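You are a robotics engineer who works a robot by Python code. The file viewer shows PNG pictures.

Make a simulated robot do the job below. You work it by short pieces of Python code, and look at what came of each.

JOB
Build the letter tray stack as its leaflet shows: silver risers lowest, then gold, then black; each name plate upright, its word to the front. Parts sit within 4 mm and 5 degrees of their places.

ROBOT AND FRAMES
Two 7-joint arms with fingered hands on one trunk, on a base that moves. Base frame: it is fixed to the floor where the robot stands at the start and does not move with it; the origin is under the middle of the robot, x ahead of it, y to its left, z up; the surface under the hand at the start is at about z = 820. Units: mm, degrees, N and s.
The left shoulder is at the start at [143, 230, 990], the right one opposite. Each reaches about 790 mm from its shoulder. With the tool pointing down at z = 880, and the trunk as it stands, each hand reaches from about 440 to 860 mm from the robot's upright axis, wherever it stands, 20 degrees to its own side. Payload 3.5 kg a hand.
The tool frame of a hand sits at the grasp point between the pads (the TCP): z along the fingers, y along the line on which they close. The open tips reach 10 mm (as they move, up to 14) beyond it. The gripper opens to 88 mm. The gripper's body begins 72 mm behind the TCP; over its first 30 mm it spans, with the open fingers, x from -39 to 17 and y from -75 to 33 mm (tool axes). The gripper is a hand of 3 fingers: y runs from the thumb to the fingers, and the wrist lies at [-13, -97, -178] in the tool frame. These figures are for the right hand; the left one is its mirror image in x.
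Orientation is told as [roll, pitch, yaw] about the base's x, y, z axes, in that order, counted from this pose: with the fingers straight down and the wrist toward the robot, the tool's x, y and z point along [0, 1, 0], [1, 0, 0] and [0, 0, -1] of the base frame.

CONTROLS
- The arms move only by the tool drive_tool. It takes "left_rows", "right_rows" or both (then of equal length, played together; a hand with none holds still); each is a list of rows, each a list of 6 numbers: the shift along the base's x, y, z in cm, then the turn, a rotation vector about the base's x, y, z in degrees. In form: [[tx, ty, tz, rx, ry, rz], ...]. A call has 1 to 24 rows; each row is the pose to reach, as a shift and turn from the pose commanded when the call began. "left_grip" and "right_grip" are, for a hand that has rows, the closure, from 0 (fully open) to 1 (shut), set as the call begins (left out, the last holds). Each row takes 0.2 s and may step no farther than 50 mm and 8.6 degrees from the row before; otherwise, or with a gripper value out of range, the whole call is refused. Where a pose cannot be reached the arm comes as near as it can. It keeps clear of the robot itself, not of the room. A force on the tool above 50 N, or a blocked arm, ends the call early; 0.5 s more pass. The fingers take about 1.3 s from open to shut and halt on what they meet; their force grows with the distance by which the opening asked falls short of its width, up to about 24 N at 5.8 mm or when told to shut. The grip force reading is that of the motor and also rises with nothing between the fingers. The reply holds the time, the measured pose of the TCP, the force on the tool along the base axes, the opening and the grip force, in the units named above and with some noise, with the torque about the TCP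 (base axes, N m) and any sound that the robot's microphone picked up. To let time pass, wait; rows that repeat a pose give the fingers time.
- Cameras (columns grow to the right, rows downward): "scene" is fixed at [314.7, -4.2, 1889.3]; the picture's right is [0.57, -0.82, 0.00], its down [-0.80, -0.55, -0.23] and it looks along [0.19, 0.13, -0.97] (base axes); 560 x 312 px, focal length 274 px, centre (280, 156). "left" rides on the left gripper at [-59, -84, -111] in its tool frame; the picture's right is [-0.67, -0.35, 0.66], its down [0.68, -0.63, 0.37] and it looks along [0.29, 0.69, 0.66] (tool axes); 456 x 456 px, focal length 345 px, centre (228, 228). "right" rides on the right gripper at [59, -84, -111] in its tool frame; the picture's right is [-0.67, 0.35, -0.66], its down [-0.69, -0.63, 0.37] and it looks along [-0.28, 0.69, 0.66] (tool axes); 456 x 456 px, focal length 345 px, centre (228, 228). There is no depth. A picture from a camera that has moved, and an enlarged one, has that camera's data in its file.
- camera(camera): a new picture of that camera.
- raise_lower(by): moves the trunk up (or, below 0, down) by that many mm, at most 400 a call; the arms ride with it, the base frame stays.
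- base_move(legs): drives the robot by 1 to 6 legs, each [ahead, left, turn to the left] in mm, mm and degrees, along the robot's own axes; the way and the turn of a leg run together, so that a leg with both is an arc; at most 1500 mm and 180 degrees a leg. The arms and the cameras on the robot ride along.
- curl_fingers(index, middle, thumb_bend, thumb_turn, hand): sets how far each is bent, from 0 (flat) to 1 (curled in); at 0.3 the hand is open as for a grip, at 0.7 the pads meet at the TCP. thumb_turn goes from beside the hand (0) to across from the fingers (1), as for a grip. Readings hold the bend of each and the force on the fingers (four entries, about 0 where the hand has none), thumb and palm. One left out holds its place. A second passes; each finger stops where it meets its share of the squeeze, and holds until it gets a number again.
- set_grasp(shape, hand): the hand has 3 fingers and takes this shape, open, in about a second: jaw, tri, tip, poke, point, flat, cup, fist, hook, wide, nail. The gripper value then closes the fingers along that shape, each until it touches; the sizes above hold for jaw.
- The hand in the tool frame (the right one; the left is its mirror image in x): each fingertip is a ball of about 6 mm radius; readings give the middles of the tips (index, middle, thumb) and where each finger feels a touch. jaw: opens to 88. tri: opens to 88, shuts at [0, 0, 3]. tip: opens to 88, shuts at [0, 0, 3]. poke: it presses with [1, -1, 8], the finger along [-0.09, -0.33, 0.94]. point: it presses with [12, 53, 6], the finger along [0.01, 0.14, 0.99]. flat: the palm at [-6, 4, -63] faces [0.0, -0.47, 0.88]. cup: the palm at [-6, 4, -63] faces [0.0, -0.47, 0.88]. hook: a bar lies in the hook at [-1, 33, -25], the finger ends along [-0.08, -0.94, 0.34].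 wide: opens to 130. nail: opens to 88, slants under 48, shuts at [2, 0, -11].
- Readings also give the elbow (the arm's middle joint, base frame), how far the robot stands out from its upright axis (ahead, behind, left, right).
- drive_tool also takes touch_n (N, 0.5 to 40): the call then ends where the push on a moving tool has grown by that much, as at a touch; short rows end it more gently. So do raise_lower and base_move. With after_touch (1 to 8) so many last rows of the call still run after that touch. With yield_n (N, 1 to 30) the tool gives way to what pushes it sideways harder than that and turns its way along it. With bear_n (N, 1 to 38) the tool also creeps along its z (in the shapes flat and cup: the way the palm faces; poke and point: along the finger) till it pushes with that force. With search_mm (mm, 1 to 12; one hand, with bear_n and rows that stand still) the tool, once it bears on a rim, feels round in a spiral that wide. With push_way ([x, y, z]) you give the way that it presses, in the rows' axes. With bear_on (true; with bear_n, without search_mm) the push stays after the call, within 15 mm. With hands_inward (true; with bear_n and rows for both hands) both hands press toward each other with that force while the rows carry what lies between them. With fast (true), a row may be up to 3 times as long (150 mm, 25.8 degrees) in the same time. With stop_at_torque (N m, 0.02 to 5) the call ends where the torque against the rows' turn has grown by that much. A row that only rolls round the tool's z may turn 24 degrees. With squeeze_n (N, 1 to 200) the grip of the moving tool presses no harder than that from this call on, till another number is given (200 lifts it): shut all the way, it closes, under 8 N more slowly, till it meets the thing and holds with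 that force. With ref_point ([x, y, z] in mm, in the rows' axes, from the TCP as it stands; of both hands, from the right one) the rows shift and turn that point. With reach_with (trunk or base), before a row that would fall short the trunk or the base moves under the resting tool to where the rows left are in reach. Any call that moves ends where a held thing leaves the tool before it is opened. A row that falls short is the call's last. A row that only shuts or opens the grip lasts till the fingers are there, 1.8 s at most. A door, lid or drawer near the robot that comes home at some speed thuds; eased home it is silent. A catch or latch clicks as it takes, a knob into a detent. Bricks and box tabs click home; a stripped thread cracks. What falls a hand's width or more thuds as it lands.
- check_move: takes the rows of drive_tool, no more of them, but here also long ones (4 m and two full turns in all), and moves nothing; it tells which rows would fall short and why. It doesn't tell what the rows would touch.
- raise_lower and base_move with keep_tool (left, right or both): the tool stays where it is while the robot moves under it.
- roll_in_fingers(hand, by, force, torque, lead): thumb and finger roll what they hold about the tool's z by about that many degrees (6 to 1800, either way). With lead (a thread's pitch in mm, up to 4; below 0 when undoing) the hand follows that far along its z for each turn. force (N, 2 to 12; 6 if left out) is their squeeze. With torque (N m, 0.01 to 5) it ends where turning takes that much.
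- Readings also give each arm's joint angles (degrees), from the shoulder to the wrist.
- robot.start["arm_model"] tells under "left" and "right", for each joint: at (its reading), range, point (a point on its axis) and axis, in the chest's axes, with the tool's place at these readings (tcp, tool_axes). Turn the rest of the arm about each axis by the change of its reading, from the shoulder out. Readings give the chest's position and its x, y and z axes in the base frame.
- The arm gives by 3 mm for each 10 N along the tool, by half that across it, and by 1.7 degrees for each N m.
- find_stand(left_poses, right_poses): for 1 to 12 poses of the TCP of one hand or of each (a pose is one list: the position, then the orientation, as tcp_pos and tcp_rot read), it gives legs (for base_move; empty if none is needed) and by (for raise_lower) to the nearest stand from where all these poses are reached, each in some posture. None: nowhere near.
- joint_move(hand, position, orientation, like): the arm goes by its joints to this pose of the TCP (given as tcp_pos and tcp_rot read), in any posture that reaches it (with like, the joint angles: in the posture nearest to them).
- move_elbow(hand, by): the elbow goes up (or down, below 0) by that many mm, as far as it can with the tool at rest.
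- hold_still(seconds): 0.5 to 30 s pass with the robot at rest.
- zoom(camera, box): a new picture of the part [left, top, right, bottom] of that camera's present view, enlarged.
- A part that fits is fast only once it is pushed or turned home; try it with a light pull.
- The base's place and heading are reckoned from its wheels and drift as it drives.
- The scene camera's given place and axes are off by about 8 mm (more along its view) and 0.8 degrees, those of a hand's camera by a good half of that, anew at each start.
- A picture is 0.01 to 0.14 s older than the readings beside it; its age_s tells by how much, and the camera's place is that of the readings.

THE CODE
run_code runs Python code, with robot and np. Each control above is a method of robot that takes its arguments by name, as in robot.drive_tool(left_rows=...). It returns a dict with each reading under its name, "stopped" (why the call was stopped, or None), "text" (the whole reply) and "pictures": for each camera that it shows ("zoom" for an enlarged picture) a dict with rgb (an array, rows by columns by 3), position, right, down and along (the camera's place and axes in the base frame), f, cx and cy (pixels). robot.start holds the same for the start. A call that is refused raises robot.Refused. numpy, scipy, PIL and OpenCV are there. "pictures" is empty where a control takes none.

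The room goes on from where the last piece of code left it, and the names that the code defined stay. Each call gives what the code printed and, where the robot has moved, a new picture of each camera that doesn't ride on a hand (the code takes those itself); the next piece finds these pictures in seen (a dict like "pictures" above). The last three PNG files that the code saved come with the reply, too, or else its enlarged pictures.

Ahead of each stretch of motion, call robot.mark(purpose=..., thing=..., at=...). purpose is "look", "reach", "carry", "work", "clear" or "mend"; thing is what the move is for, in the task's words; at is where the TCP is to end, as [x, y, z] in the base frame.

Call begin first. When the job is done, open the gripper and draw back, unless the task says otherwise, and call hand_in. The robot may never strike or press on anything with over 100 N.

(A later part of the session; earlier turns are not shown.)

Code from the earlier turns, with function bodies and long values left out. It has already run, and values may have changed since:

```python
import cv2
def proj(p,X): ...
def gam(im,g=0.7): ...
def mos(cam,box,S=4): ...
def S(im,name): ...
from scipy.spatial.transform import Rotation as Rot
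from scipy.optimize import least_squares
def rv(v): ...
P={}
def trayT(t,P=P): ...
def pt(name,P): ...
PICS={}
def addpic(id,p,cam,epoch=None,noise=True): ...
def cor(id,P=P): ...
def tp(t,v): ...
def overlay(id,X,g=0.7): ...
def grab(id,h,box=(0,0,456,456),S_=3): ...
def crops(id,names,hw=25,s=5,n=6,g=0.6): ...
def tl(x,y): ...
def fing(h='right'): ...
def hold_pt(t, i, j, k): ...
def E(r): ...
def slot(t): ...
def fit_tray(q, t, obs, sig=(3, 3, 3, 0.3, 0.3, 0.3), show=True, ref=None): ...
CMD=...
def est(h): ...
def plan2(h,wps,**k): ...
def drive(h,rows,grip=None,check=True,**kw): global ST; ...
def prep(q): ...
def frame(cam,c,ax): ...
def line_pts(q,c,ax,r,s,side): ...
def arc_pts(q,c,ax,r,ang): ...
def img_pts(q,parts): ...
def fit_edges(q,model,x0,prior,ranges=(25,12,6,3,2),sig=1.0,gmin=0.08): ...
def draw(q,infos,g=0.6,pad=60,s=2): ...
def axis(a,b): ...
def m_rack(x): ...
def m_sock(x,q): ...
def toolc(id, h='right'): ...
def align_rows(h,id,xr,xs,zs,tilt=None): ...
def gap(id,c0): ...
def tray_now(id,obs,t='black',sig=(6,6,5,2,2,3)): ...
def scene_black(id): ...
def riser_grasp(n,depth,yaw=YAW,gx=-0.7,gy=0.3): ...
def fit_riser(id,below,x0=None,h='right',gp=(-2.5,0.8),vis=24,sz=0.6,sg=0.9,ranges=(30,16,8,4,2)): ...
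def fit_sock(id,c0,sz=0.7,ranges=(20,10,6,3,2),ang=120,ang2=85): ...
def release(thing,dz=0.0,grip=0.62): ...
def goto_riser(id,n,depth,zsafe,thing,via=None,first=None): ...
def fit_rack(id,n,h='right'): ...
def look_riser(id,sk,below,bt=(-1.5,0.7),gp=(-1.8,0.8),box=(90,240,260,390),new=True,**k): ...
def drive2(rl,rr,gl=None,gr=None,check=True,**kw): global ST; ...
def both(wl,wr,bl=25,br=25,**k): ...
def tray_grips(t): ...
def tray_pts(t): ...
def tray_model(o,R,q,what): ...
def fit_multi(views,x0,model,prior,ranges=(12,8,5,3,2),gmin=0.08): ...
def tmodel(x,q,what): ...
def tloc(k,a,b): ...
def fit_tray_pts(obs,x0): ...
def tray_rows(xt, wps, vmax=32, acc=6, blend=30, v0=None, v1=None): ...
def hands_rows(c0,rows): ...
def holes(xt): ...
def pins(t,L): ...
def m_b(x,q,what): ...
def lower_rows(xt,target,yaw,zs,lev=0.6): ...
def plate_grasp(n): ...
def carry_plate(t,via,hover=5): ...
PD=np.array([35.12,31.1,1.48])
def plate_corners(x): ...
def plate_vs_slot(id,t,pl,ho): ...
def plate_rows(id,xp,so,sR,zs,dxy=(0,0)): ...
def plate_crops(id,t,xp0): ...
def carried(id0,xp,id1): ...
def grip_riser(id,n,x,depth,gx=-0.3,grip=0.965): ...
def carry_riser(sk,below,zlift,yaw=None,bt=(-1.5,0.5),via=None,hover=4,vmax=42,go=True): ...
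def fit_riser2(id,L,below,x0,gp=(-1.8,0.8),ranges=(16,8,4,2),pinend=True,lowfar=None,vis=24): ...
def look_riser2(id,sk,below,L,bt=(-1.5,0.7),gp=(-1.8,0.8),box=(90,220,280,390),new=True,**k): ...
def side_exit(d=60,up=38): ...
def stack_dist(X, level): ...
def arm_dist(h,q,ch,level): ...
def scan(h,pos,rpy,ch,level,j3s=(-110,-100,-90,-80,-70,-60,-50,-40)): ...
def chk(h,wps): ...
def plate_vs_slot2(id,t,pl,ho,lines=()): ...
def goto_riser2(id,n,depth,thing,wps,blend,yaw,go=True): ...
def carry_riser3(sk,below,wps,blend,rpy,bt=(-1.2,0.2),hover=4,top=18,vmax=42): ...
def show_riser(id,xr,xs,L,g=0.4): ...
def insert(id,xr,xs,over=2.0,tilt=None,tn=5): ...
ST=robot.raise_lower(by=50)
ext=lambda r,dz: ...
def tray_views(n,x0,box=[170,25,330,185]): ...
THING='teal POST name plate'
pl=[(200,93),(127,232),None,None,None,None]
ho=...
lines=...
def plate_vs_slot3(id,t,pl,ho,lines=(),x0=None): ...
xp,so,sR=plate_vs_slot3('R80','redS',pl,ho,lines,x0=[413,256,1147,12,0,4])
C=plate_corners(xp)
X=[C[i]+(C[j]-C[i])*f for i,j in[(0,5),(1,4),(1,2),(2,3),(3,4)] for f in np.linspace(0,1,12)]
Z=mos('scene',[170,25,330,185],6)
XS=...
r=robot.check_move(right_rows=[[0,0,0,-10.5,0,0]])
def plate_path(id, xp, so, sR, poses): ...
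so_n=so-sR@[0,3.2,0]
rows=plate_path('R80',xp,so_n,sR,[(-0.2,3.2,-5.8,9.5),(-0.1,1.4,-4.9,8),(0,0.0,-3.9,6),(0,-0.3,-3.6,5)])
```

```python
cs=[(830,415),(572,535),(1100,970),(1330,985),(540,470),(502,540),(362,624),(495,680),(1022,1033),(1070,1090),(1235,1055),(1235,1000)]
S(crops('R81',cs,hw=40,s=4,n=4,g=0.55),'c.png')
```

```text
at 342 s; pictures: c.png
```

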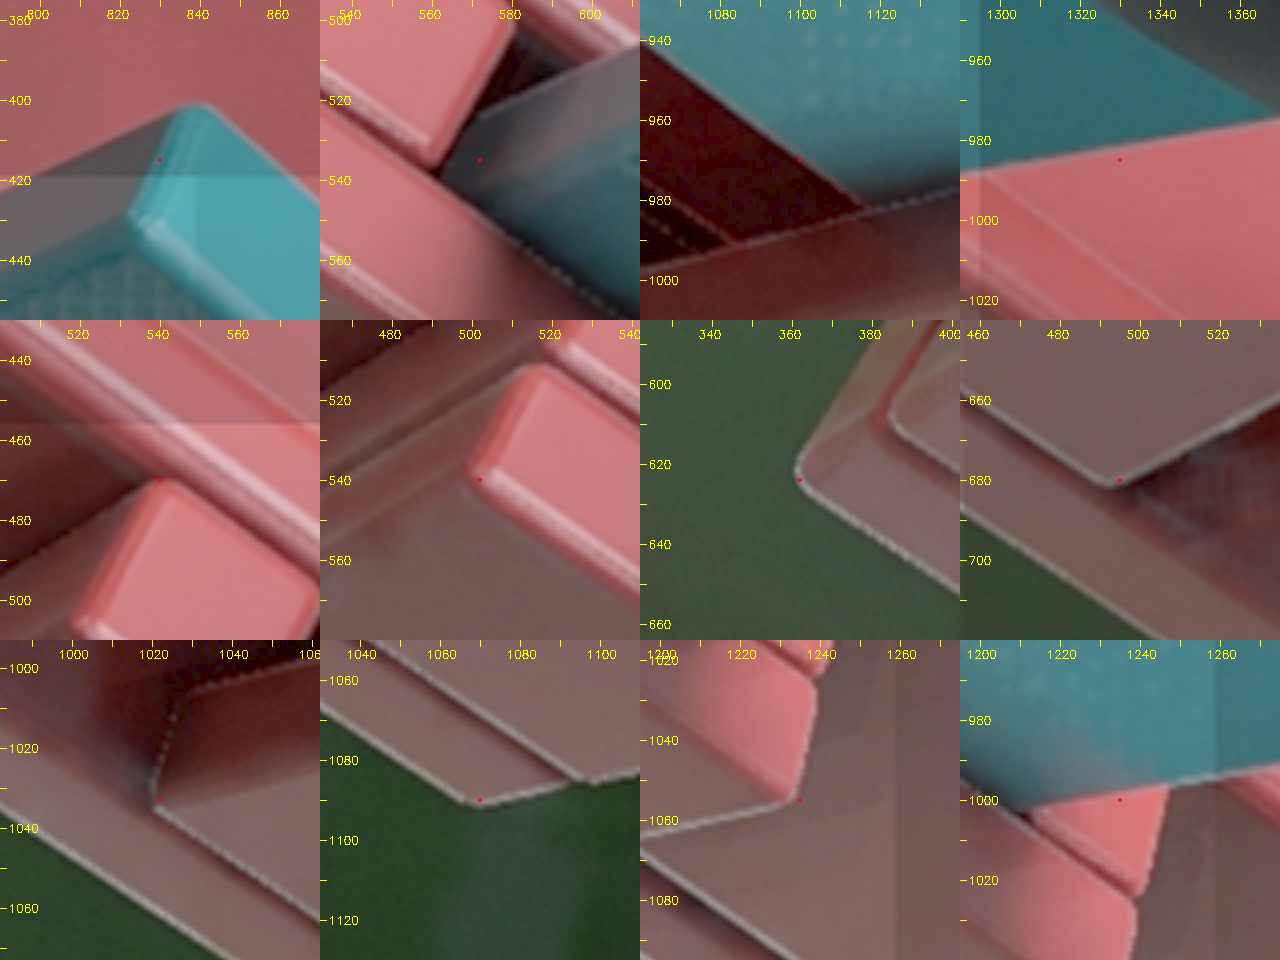

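```python
pl=[(197,97),(126,228),None,None,None,None]
ho=[((162,474),(0,2,1)),((464,476),(2,2,1)),((789,476),(2,2,0)),((1112,491),(2,3,2)),((150,808),(2,-3,2)),((474,811),(2,-2,0)),((794,803),(2,-2,1))]
lines=[(tl(490,197),1,2),(tl(645,45),2,3),(tl(865,208),2,3),(np.array([622,608]),2,3),(tl(1120,144),3,4),(tl(1040,808),3,4),(np.array([1030,565]),0,5),(tl(485,112),0,6)]
xp,so,sR=plate_vs_slot3('R81','redS',pl,ho,lines,x0=[413,256,1150,4,0,4])
C=plate_corners(xp); X=[C[i]+(C[j]-C[i])*f for i,j in[(0,5),(1,4),(1,2),(2,3),(3,4)] for f in np.linspace(0,1,12)]
S(overlay('R81',X)[340:1140,340:1440],'a.png')
```

```text
plate [ 412.51  253.34 1151.29    3.69   -0.12    4.56] res [-0.5 -0.3  0.9 -0.3  0.3  0.4 -0.  -0.2 -0.1 -0.  -0.8 -0.3] sd [0.35 0.26 0.51 0.18 0.22 0.21]
shift [-0.92 -0.3   1.99] turn [-0.1   0.06 -0.17] rms 0.7329758109767173 sd [0.2  0.11 0.32 0.18 0.22 0.13]
plate in slot frame [-0.56  0.06 -4.03] [ 3.78 -0.19  0.45] in tool [ 3.07 -0.75 29.48]
corners in slot frame [[0.6, 33.1, 29.3], [-2.4, 33.0, 29.3], [-2.3, 35.1, -1.7], [-1.8, -35.0, -6.4], [-1.8, -37.1, 24.7], [1.1, -37.0, 24.7]]
tips in plate frame [[2.0, 5.7, 25.4], [3.5, -8.9, 27.1], [-6.7, 1.8, 26.1]]
tips in slot frame [[1.4, 4.1, 21.7], [3.0, -10.6, 22.5], [-7.4, 0.0, 22.1]]
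at 342 s; pictures: a.png
```

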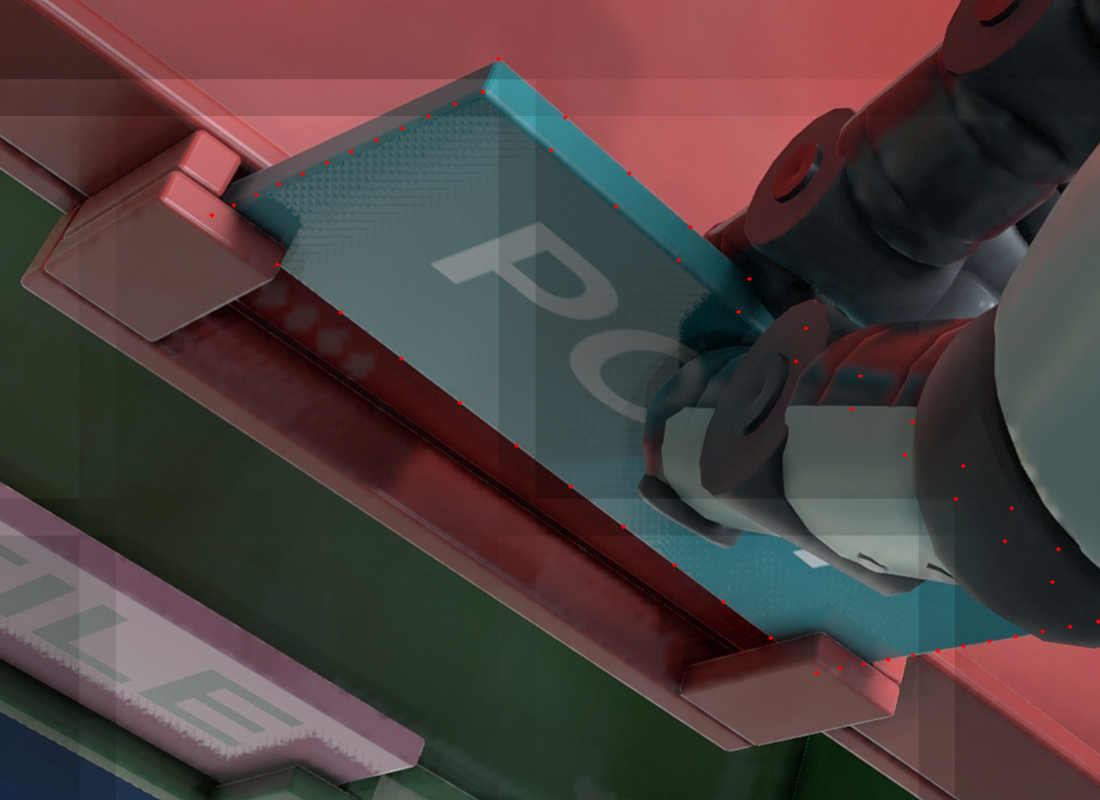

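```python
rows=plate_path('R81',xp,so,sR,[(-0.35,0,-5,2.2),(-0.25,0,-6.5,0.8),(-0.2,0,-9,0),(-0.2,0,-12,0),(-0.2,0,-15,0),(-0.2,0,-17.5,0),(-0.2,0,-20,0)]); print(np.round(rows,2))
robot.mark(purpose='carry',thing=THING,at=(est('right')[0]+np.array(rows[-1][:3])*10+[0,0,2]).tolist())
z=CMD['right'][0][2]
drive('right',rows,touch_n=5); fing(); print('down',z-CMD['right'][0][2])
grab('R82','right',(20,170,300,440),6)
S(gam(cor('R82')['rgb'][340:1200,340:1440],0.6),'a.png')
```

```text
[[ 0.02  0.08 -0.1  -1.6   0.06 -0.22]
 [ 0.03  0.15 -0.25 -2.99 -0.04 -0.23]
 [ 0.03  0.19 -0.5  -3.79 -0.11 -0.23]
 [ 0.03  0.19 -0.8  -3.79 -0.11 -0.23]
 [ 0.03  0.19 -1.1  -3.79 -0.11 -0.23]
 [ 0.03  0.19 -1.35 -3.79 -0.11 -0.23]
 [ 0.03  0.19 -1.6  -3.79 -0.11 -0.23]]
t 344.6 R cam [ 412.7   255.21 1167.65] [-7.92 -3.82 -4.01] cmd [ 411.44  254.24 1166.95] [-8.18 -3.77 -4.24] F [ 0.2 -1.   3.3] T [ 0.02 -0.01  0.07] w 0.0 g 9.5 q [ 123   44  -75  125  130 -126  152] el [ 356.   -7. 1374.]
  STOP: stopped in row 7 (right hand): the force on the tool changed by as much as was asked; the commanded pose now lies on the row's line, as far along as the tool got
tips [[5.5, 2.1, 3.6], [-9.3, 5.6, 3.3], [0.7, -6.0, 3.1]] forces [8.3, 2.6, 0.1, 0.0, 11.0, 0.0] bend [0.68, 0.7, 0.7, 1.0] touch [[3.2, 0.1, 4.2], [-9.9, 1.9, 3.1], [0.8, -2.6, 2.6]] w 0.0 g 9.5 meanF None
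down 13.485418031536483
R82 tcp from cam [ 412.7   255.21 1167.65] [-7.92 -3.82 -4.01]
at 345 s; pictures: scene, a.png
```

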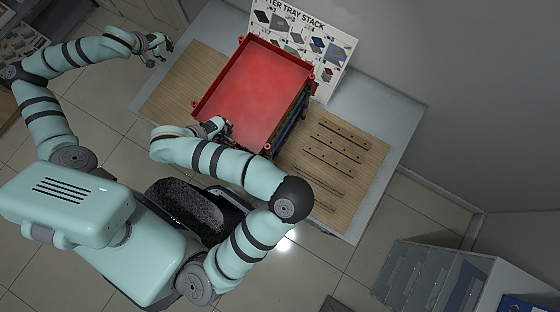

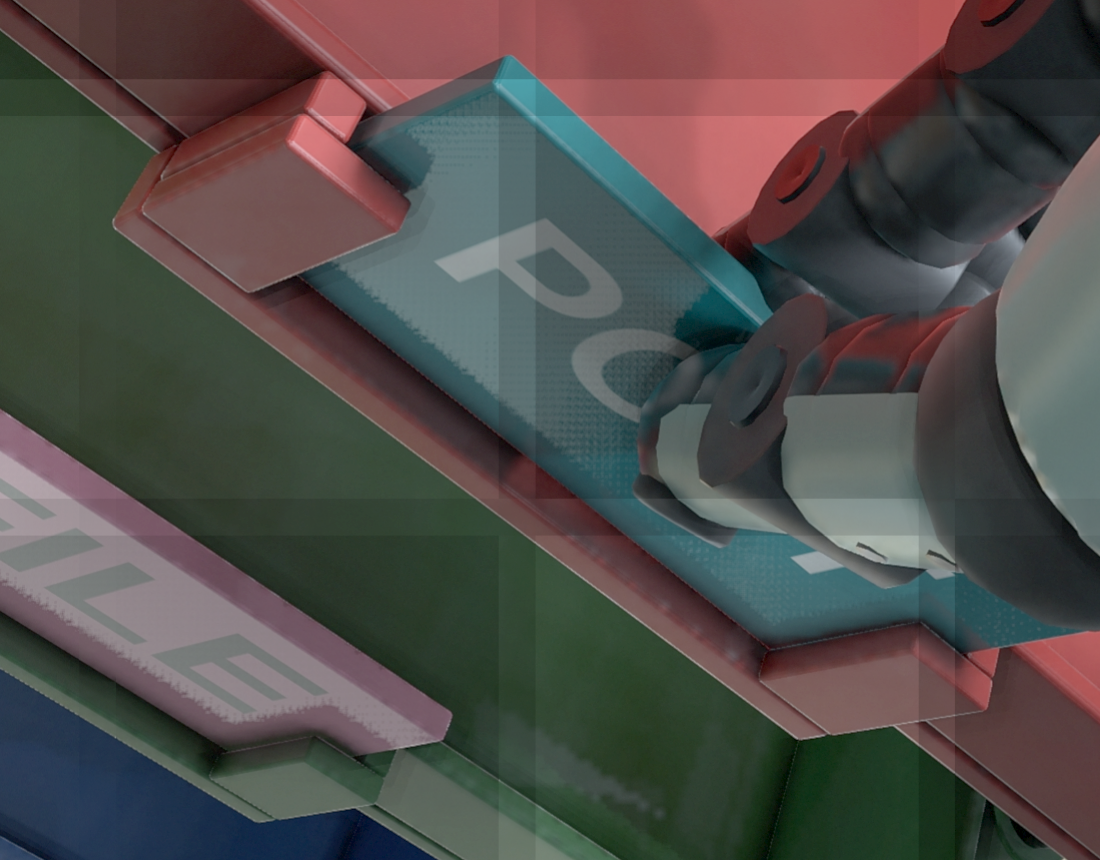

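```python
release(THING,1.2)
grab('R83','right',(20,170,300,440),6)
S(gam(cor('R83')['rgb'][340:1200,340:1440],0.6),'a.png')
```

```text
t 345.7 R cam [ 412.28  255.35 1167.86] [-7.96 -3.92 -4.07] cmd [ 411.44  254.24 1168.25] [-8.18 -3.77 -4.24] F [0.2 0.  0.6] T [0.01 0.03 0.01] w 17.0 g 0.1 q [ 123   44  -75  125  130 -126  152] el [ 355.  -10. 1372.]
tips [[5.1, 15.6, 3.9], [-9.1, 18.6, 2.8], [1.3, -17.3, 2.9]] forces [0.0, 0.1, 0.0, 0.1, 0.0, 0.0] bend [0.59, 0.58, 0.61, 1.0] touch None w 17.0 g 0.1 meanF None
R83 tcp from cam [ 412.28  255.35 1167.86] [-7.96 -3.92 -4.07]
at 346 s; pictures: scene, a.png
```

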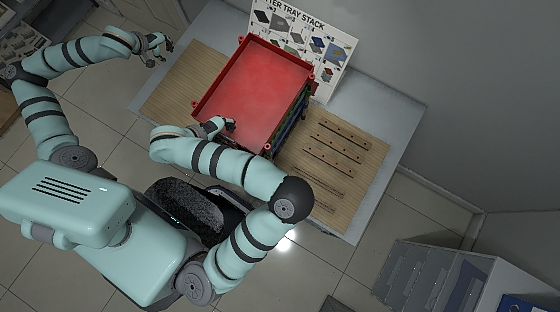

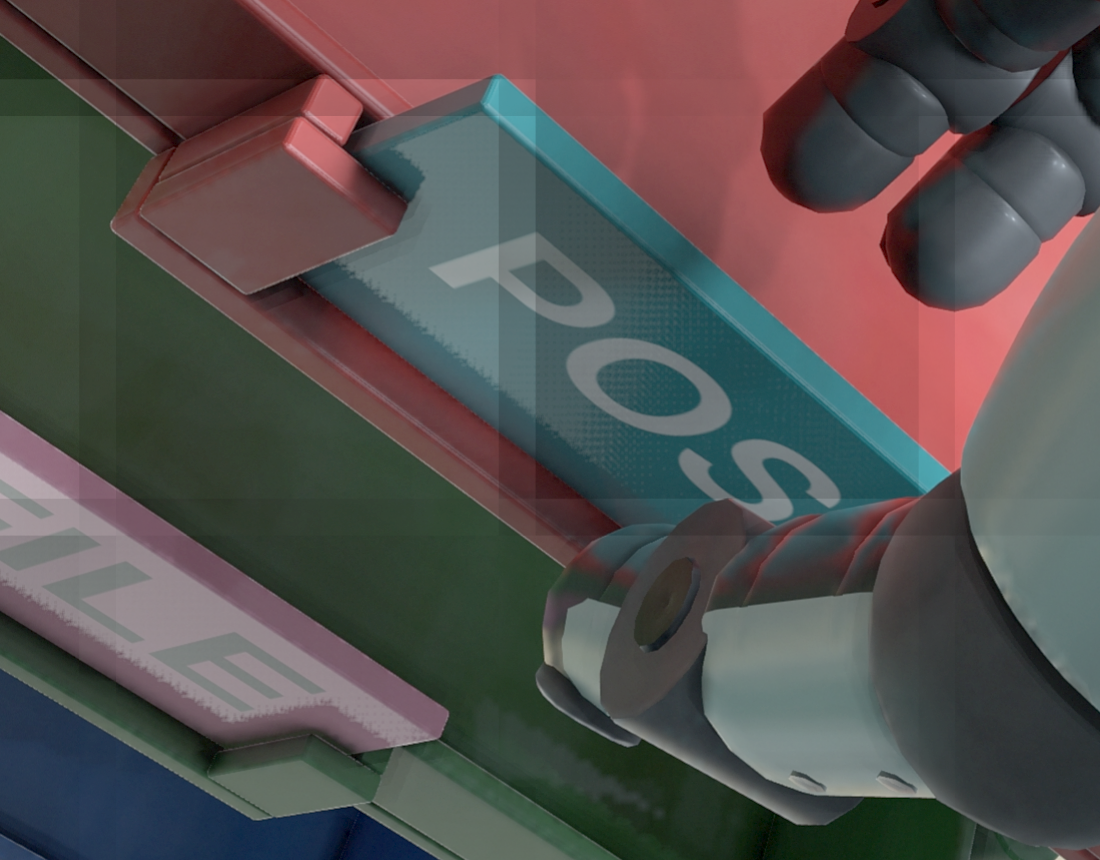

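```python
q=cor('R83'); o=est('right')[0]
end=np.array([480,-90,1170.])
robot.mark(purpose='clear',thing='letter tray stack',at=end.tolist())
rr=plan2('right',[(o+[0,0,58],None),([445,60,1228],[0,0,0]),(end,None)],vmax=42,acc=9,blend=[20,45])
rl=[[0,0,0,0,0,0]]*len(rr)
print(np.round(np.array(rr)[:,:3]*10+o))
drive2(rl,rr,0.0,0.0)
Z=mos('scene',[170,25,330,185],6); addpic('Z84',Z,'scene')
S(cv2.resize(overlay('Z84',XS),None,fx=1.4,fy=1.4,interpolation=cv2.INTER_CUBIC),'o1.png')
```

```text
[[ 412.  254. 1176.]
 [ 412.  254. 1194.]
 [ 413.  250. 1220.]
 [ 419.  217. 1226.]
 [ 425.  176. 1227.]
 [ 432.  135. 1227.]
 [ 439.   94. 1227.]
 [ 447.   54. 1223.]
 [ 455.   15. 1211.]
 [ 464.  -22. 1196.]
 [ 471.  -51. 1185.]
 [ 476.  -72. 1177.]
 [ 479.  -85. 1172.]
 [ 480.  -90. 1170.]]
t 349.9 L cam [ 539.05  619.28 1081.43] [-0.32 -0.11 10.02] cmd [ 539.2  619.5 1080.5] [-0.  0. 10.] F [-0.9  0.9 -0.4] T [-0.02  0.01  0.  ] w 82.5 g 0.0 q [ 57  86 -37 116  95 -92  84] el [ 221.  795. 1212.]
t 349.9 R cam [ 478.69  -89.58 1171.62] [ 0.18  0.07 -0.08] cmd [ 479.2  -90.  1170.7] [-0. -0. -0.] F [-0.2 -0.3  0.2] T [-0.01  0.    0.01] w 81.9 g 0.1 q [ 67 109 -41 119 117 -80  60] el [ 133. -241. 1296.]
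at 354 s; pictures: scene, o1.png
```

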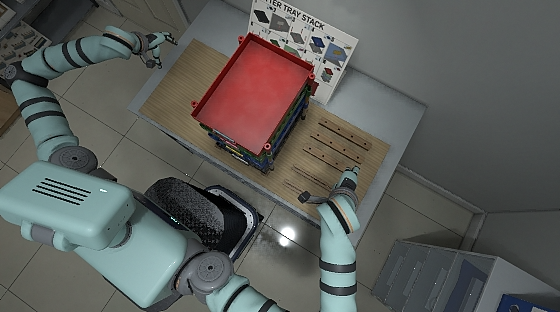

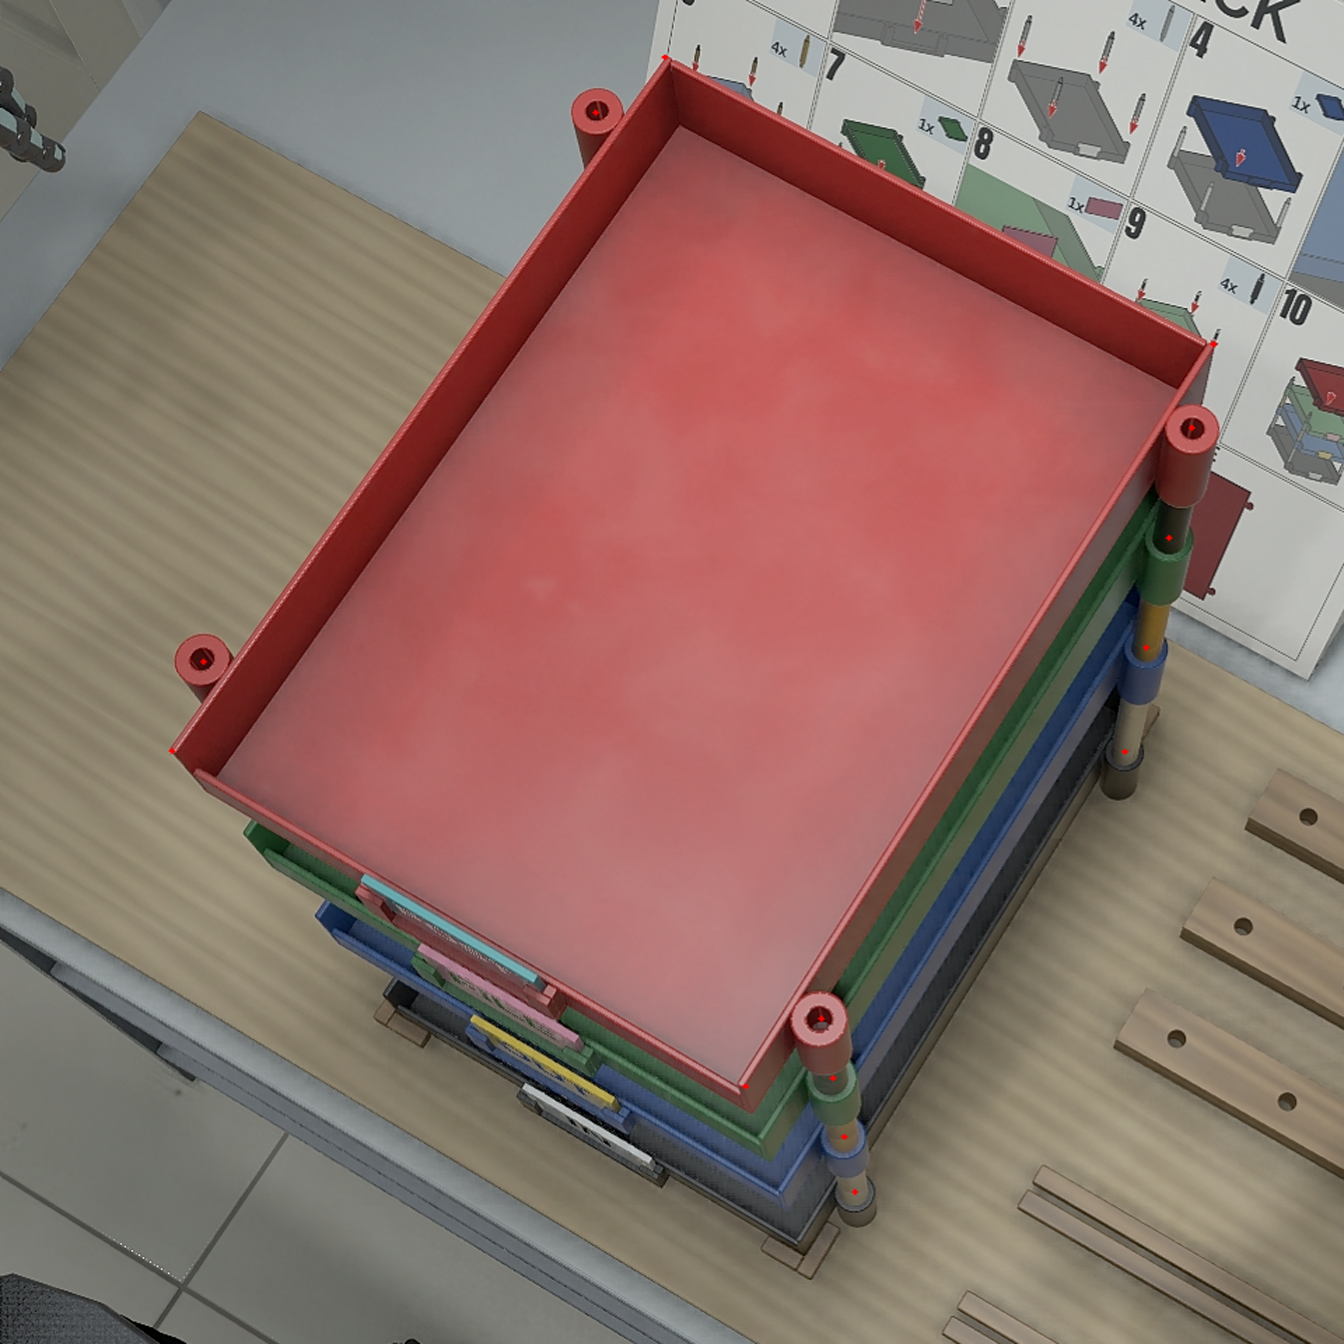

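```python
Z=mos('scene',[170,25,330,185],6); addpic('Z85',Z,'scene')
print('change between pictures',np.abs(cv2.GaussianBlur(PICS['Z85']['rgb'].astype(float),(0,0),2)-cv2.GaussianBlur(PICS['Z84']['rgb'].astype(float),(0,0),2)).max() if 'rgb' in PICS['Z85'] else '')
X=[]
for t in('black','blueS','greenS','redS'):
    for b in(1,-1): X.append(tp(t,[-P['tray'][0]-P['hold'][0]/2,b*PD[0],P['hold'][6]+PD[1]]))
q=cor('Z85'); im=cv2.resize(gam(q['rgb'][600:880,230:510],0.7),None,fx=4,fy=4,interpolation=cv2.INTER_CUBIC)
for u,v in (proj(q,np.array(X))-[230,600])*4-.5: cv2.circle(im,(int(u),int(v)),3,(255,0,0),-1)
S(im,'a.png')
a=robot.camera(camera='right')['pictures']['right']['rgb']; b=robot.camera(camera='left')['pictures']['left']['rgb']
S(np.hstack([gam(b,0.7),gam(a,0.7)]),'b.png')
s=robot.camera(camera='scene')['pictures']['scene']['rgb']; s0=robot.start['pictures']['scene']['rgb']
S(cv2.resize(np.vstack([s0,s]),None,fx=2,fy=2,interpolation=cv2.INTER_CUBIC),'c.png')
```

```text
change between pictures
at 360 s; pictures: a.png, b.png, c.png
```

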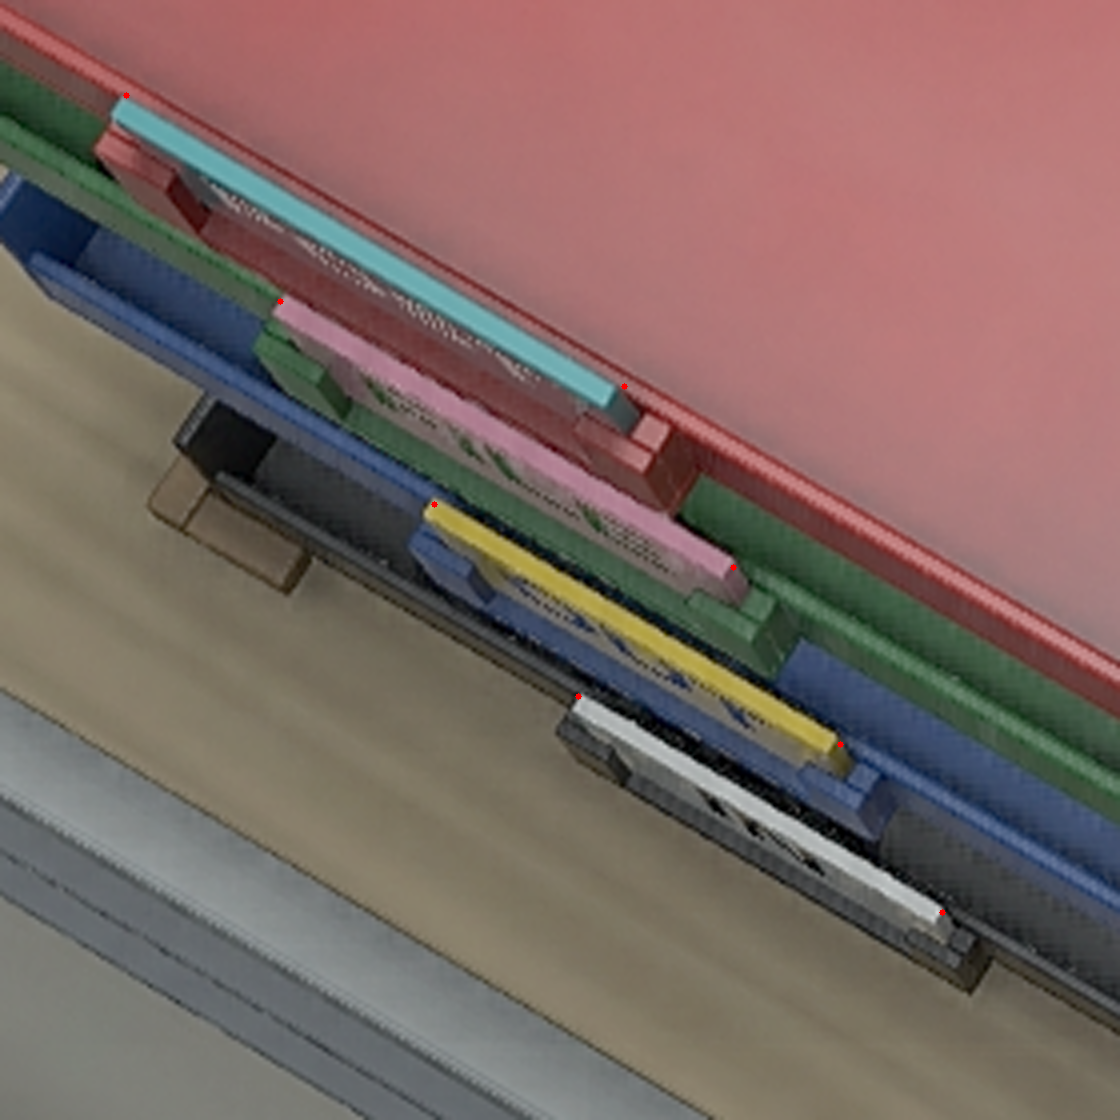

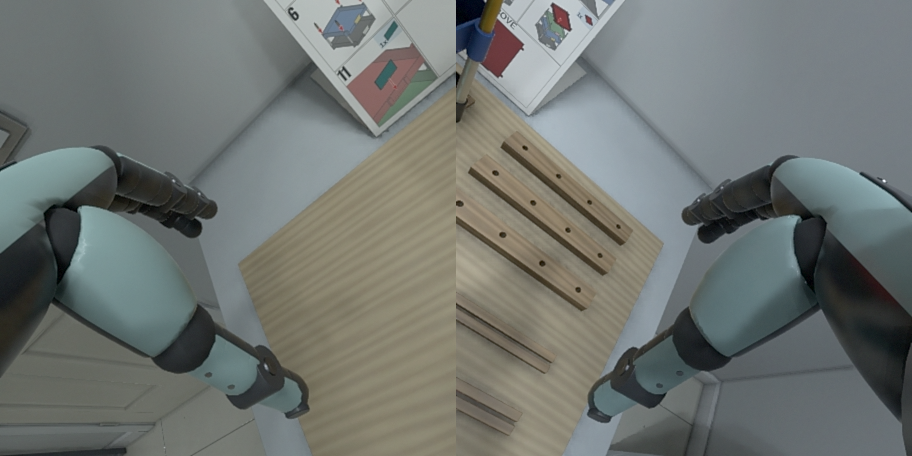

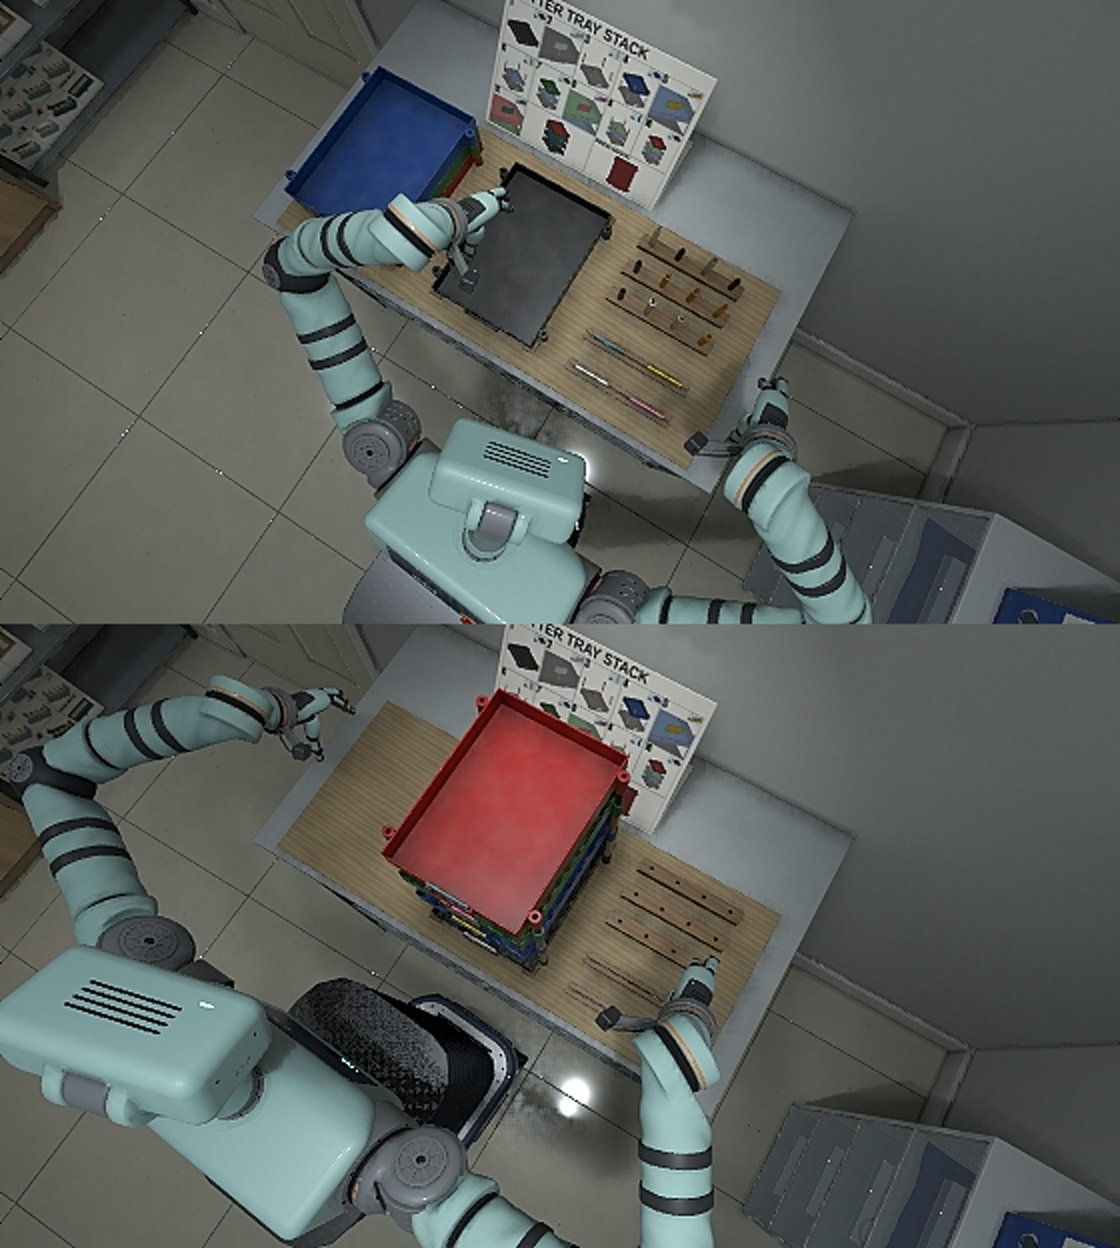

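```python
Z=mos('scene',[170,25,330,185],6); addpic('Z86',Z,'scene')
A=cv2.cvtColor(cor('Z84')['rgb'],cv2.COLOR_RGB2GRAY).astype(np.float32); B=cv2.cvtColor(cor('Z86')['rgb'],cv2.COLOR_RGB2GRAY).astype(np.float32)
for nm,(l,t,r,b) in dict(teal=(250,615,400,715),pink=(300,680,430,760),yellow=(335,720,450,800),white=(365,770,480,850),FL=(110,440,180,510),BL=(395,50,460,115),BR=(815,280,885,420),FR=(555,700,635,880)).items():
    s,_=cv2.phaseCorrelate(A[t:b,l:r].copy(),B[t:b,l:r].copy(),cv2.createHanningWindow((r-l,b-t),cv2.CV_32F)); print(nm,np.round(np.array(s)*0.45,2),'mm')
D=np.abs(cv2.GaussianBlur(A,(0,0),1.5)-cv2.GaussianBlur(B,(0,0),1.5)); print(D.max(),np.unravel_index(D.argmax(),D.shape))
S(np.dstack([np.clip(D*8,0,255).astype(np.uint8)]*3),'a.png')
```

```text
teal [0.   0.01] mm
pink [0.22 0.01] mm
yellow [0.   0.01] mm
white [-0.01 -0.02] mm
FL [-0.    0.01] mm
BL [-0.  0.] mm
BR [-0.  0.] mm
FR [-0. -0.] mm
5.847971 (np.int64(928), np.int64(0))
at 365 s; pictures: a.png
```

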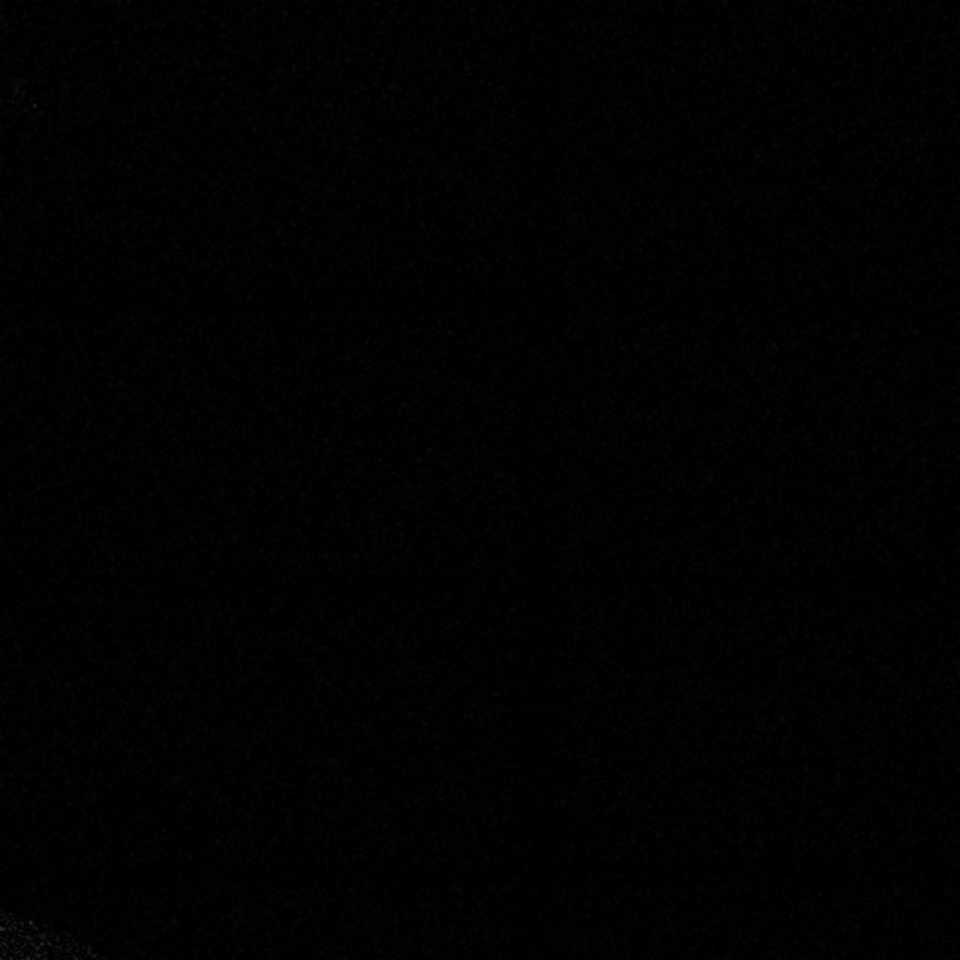

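Request:
hand_in()

```text
Handed in.
```

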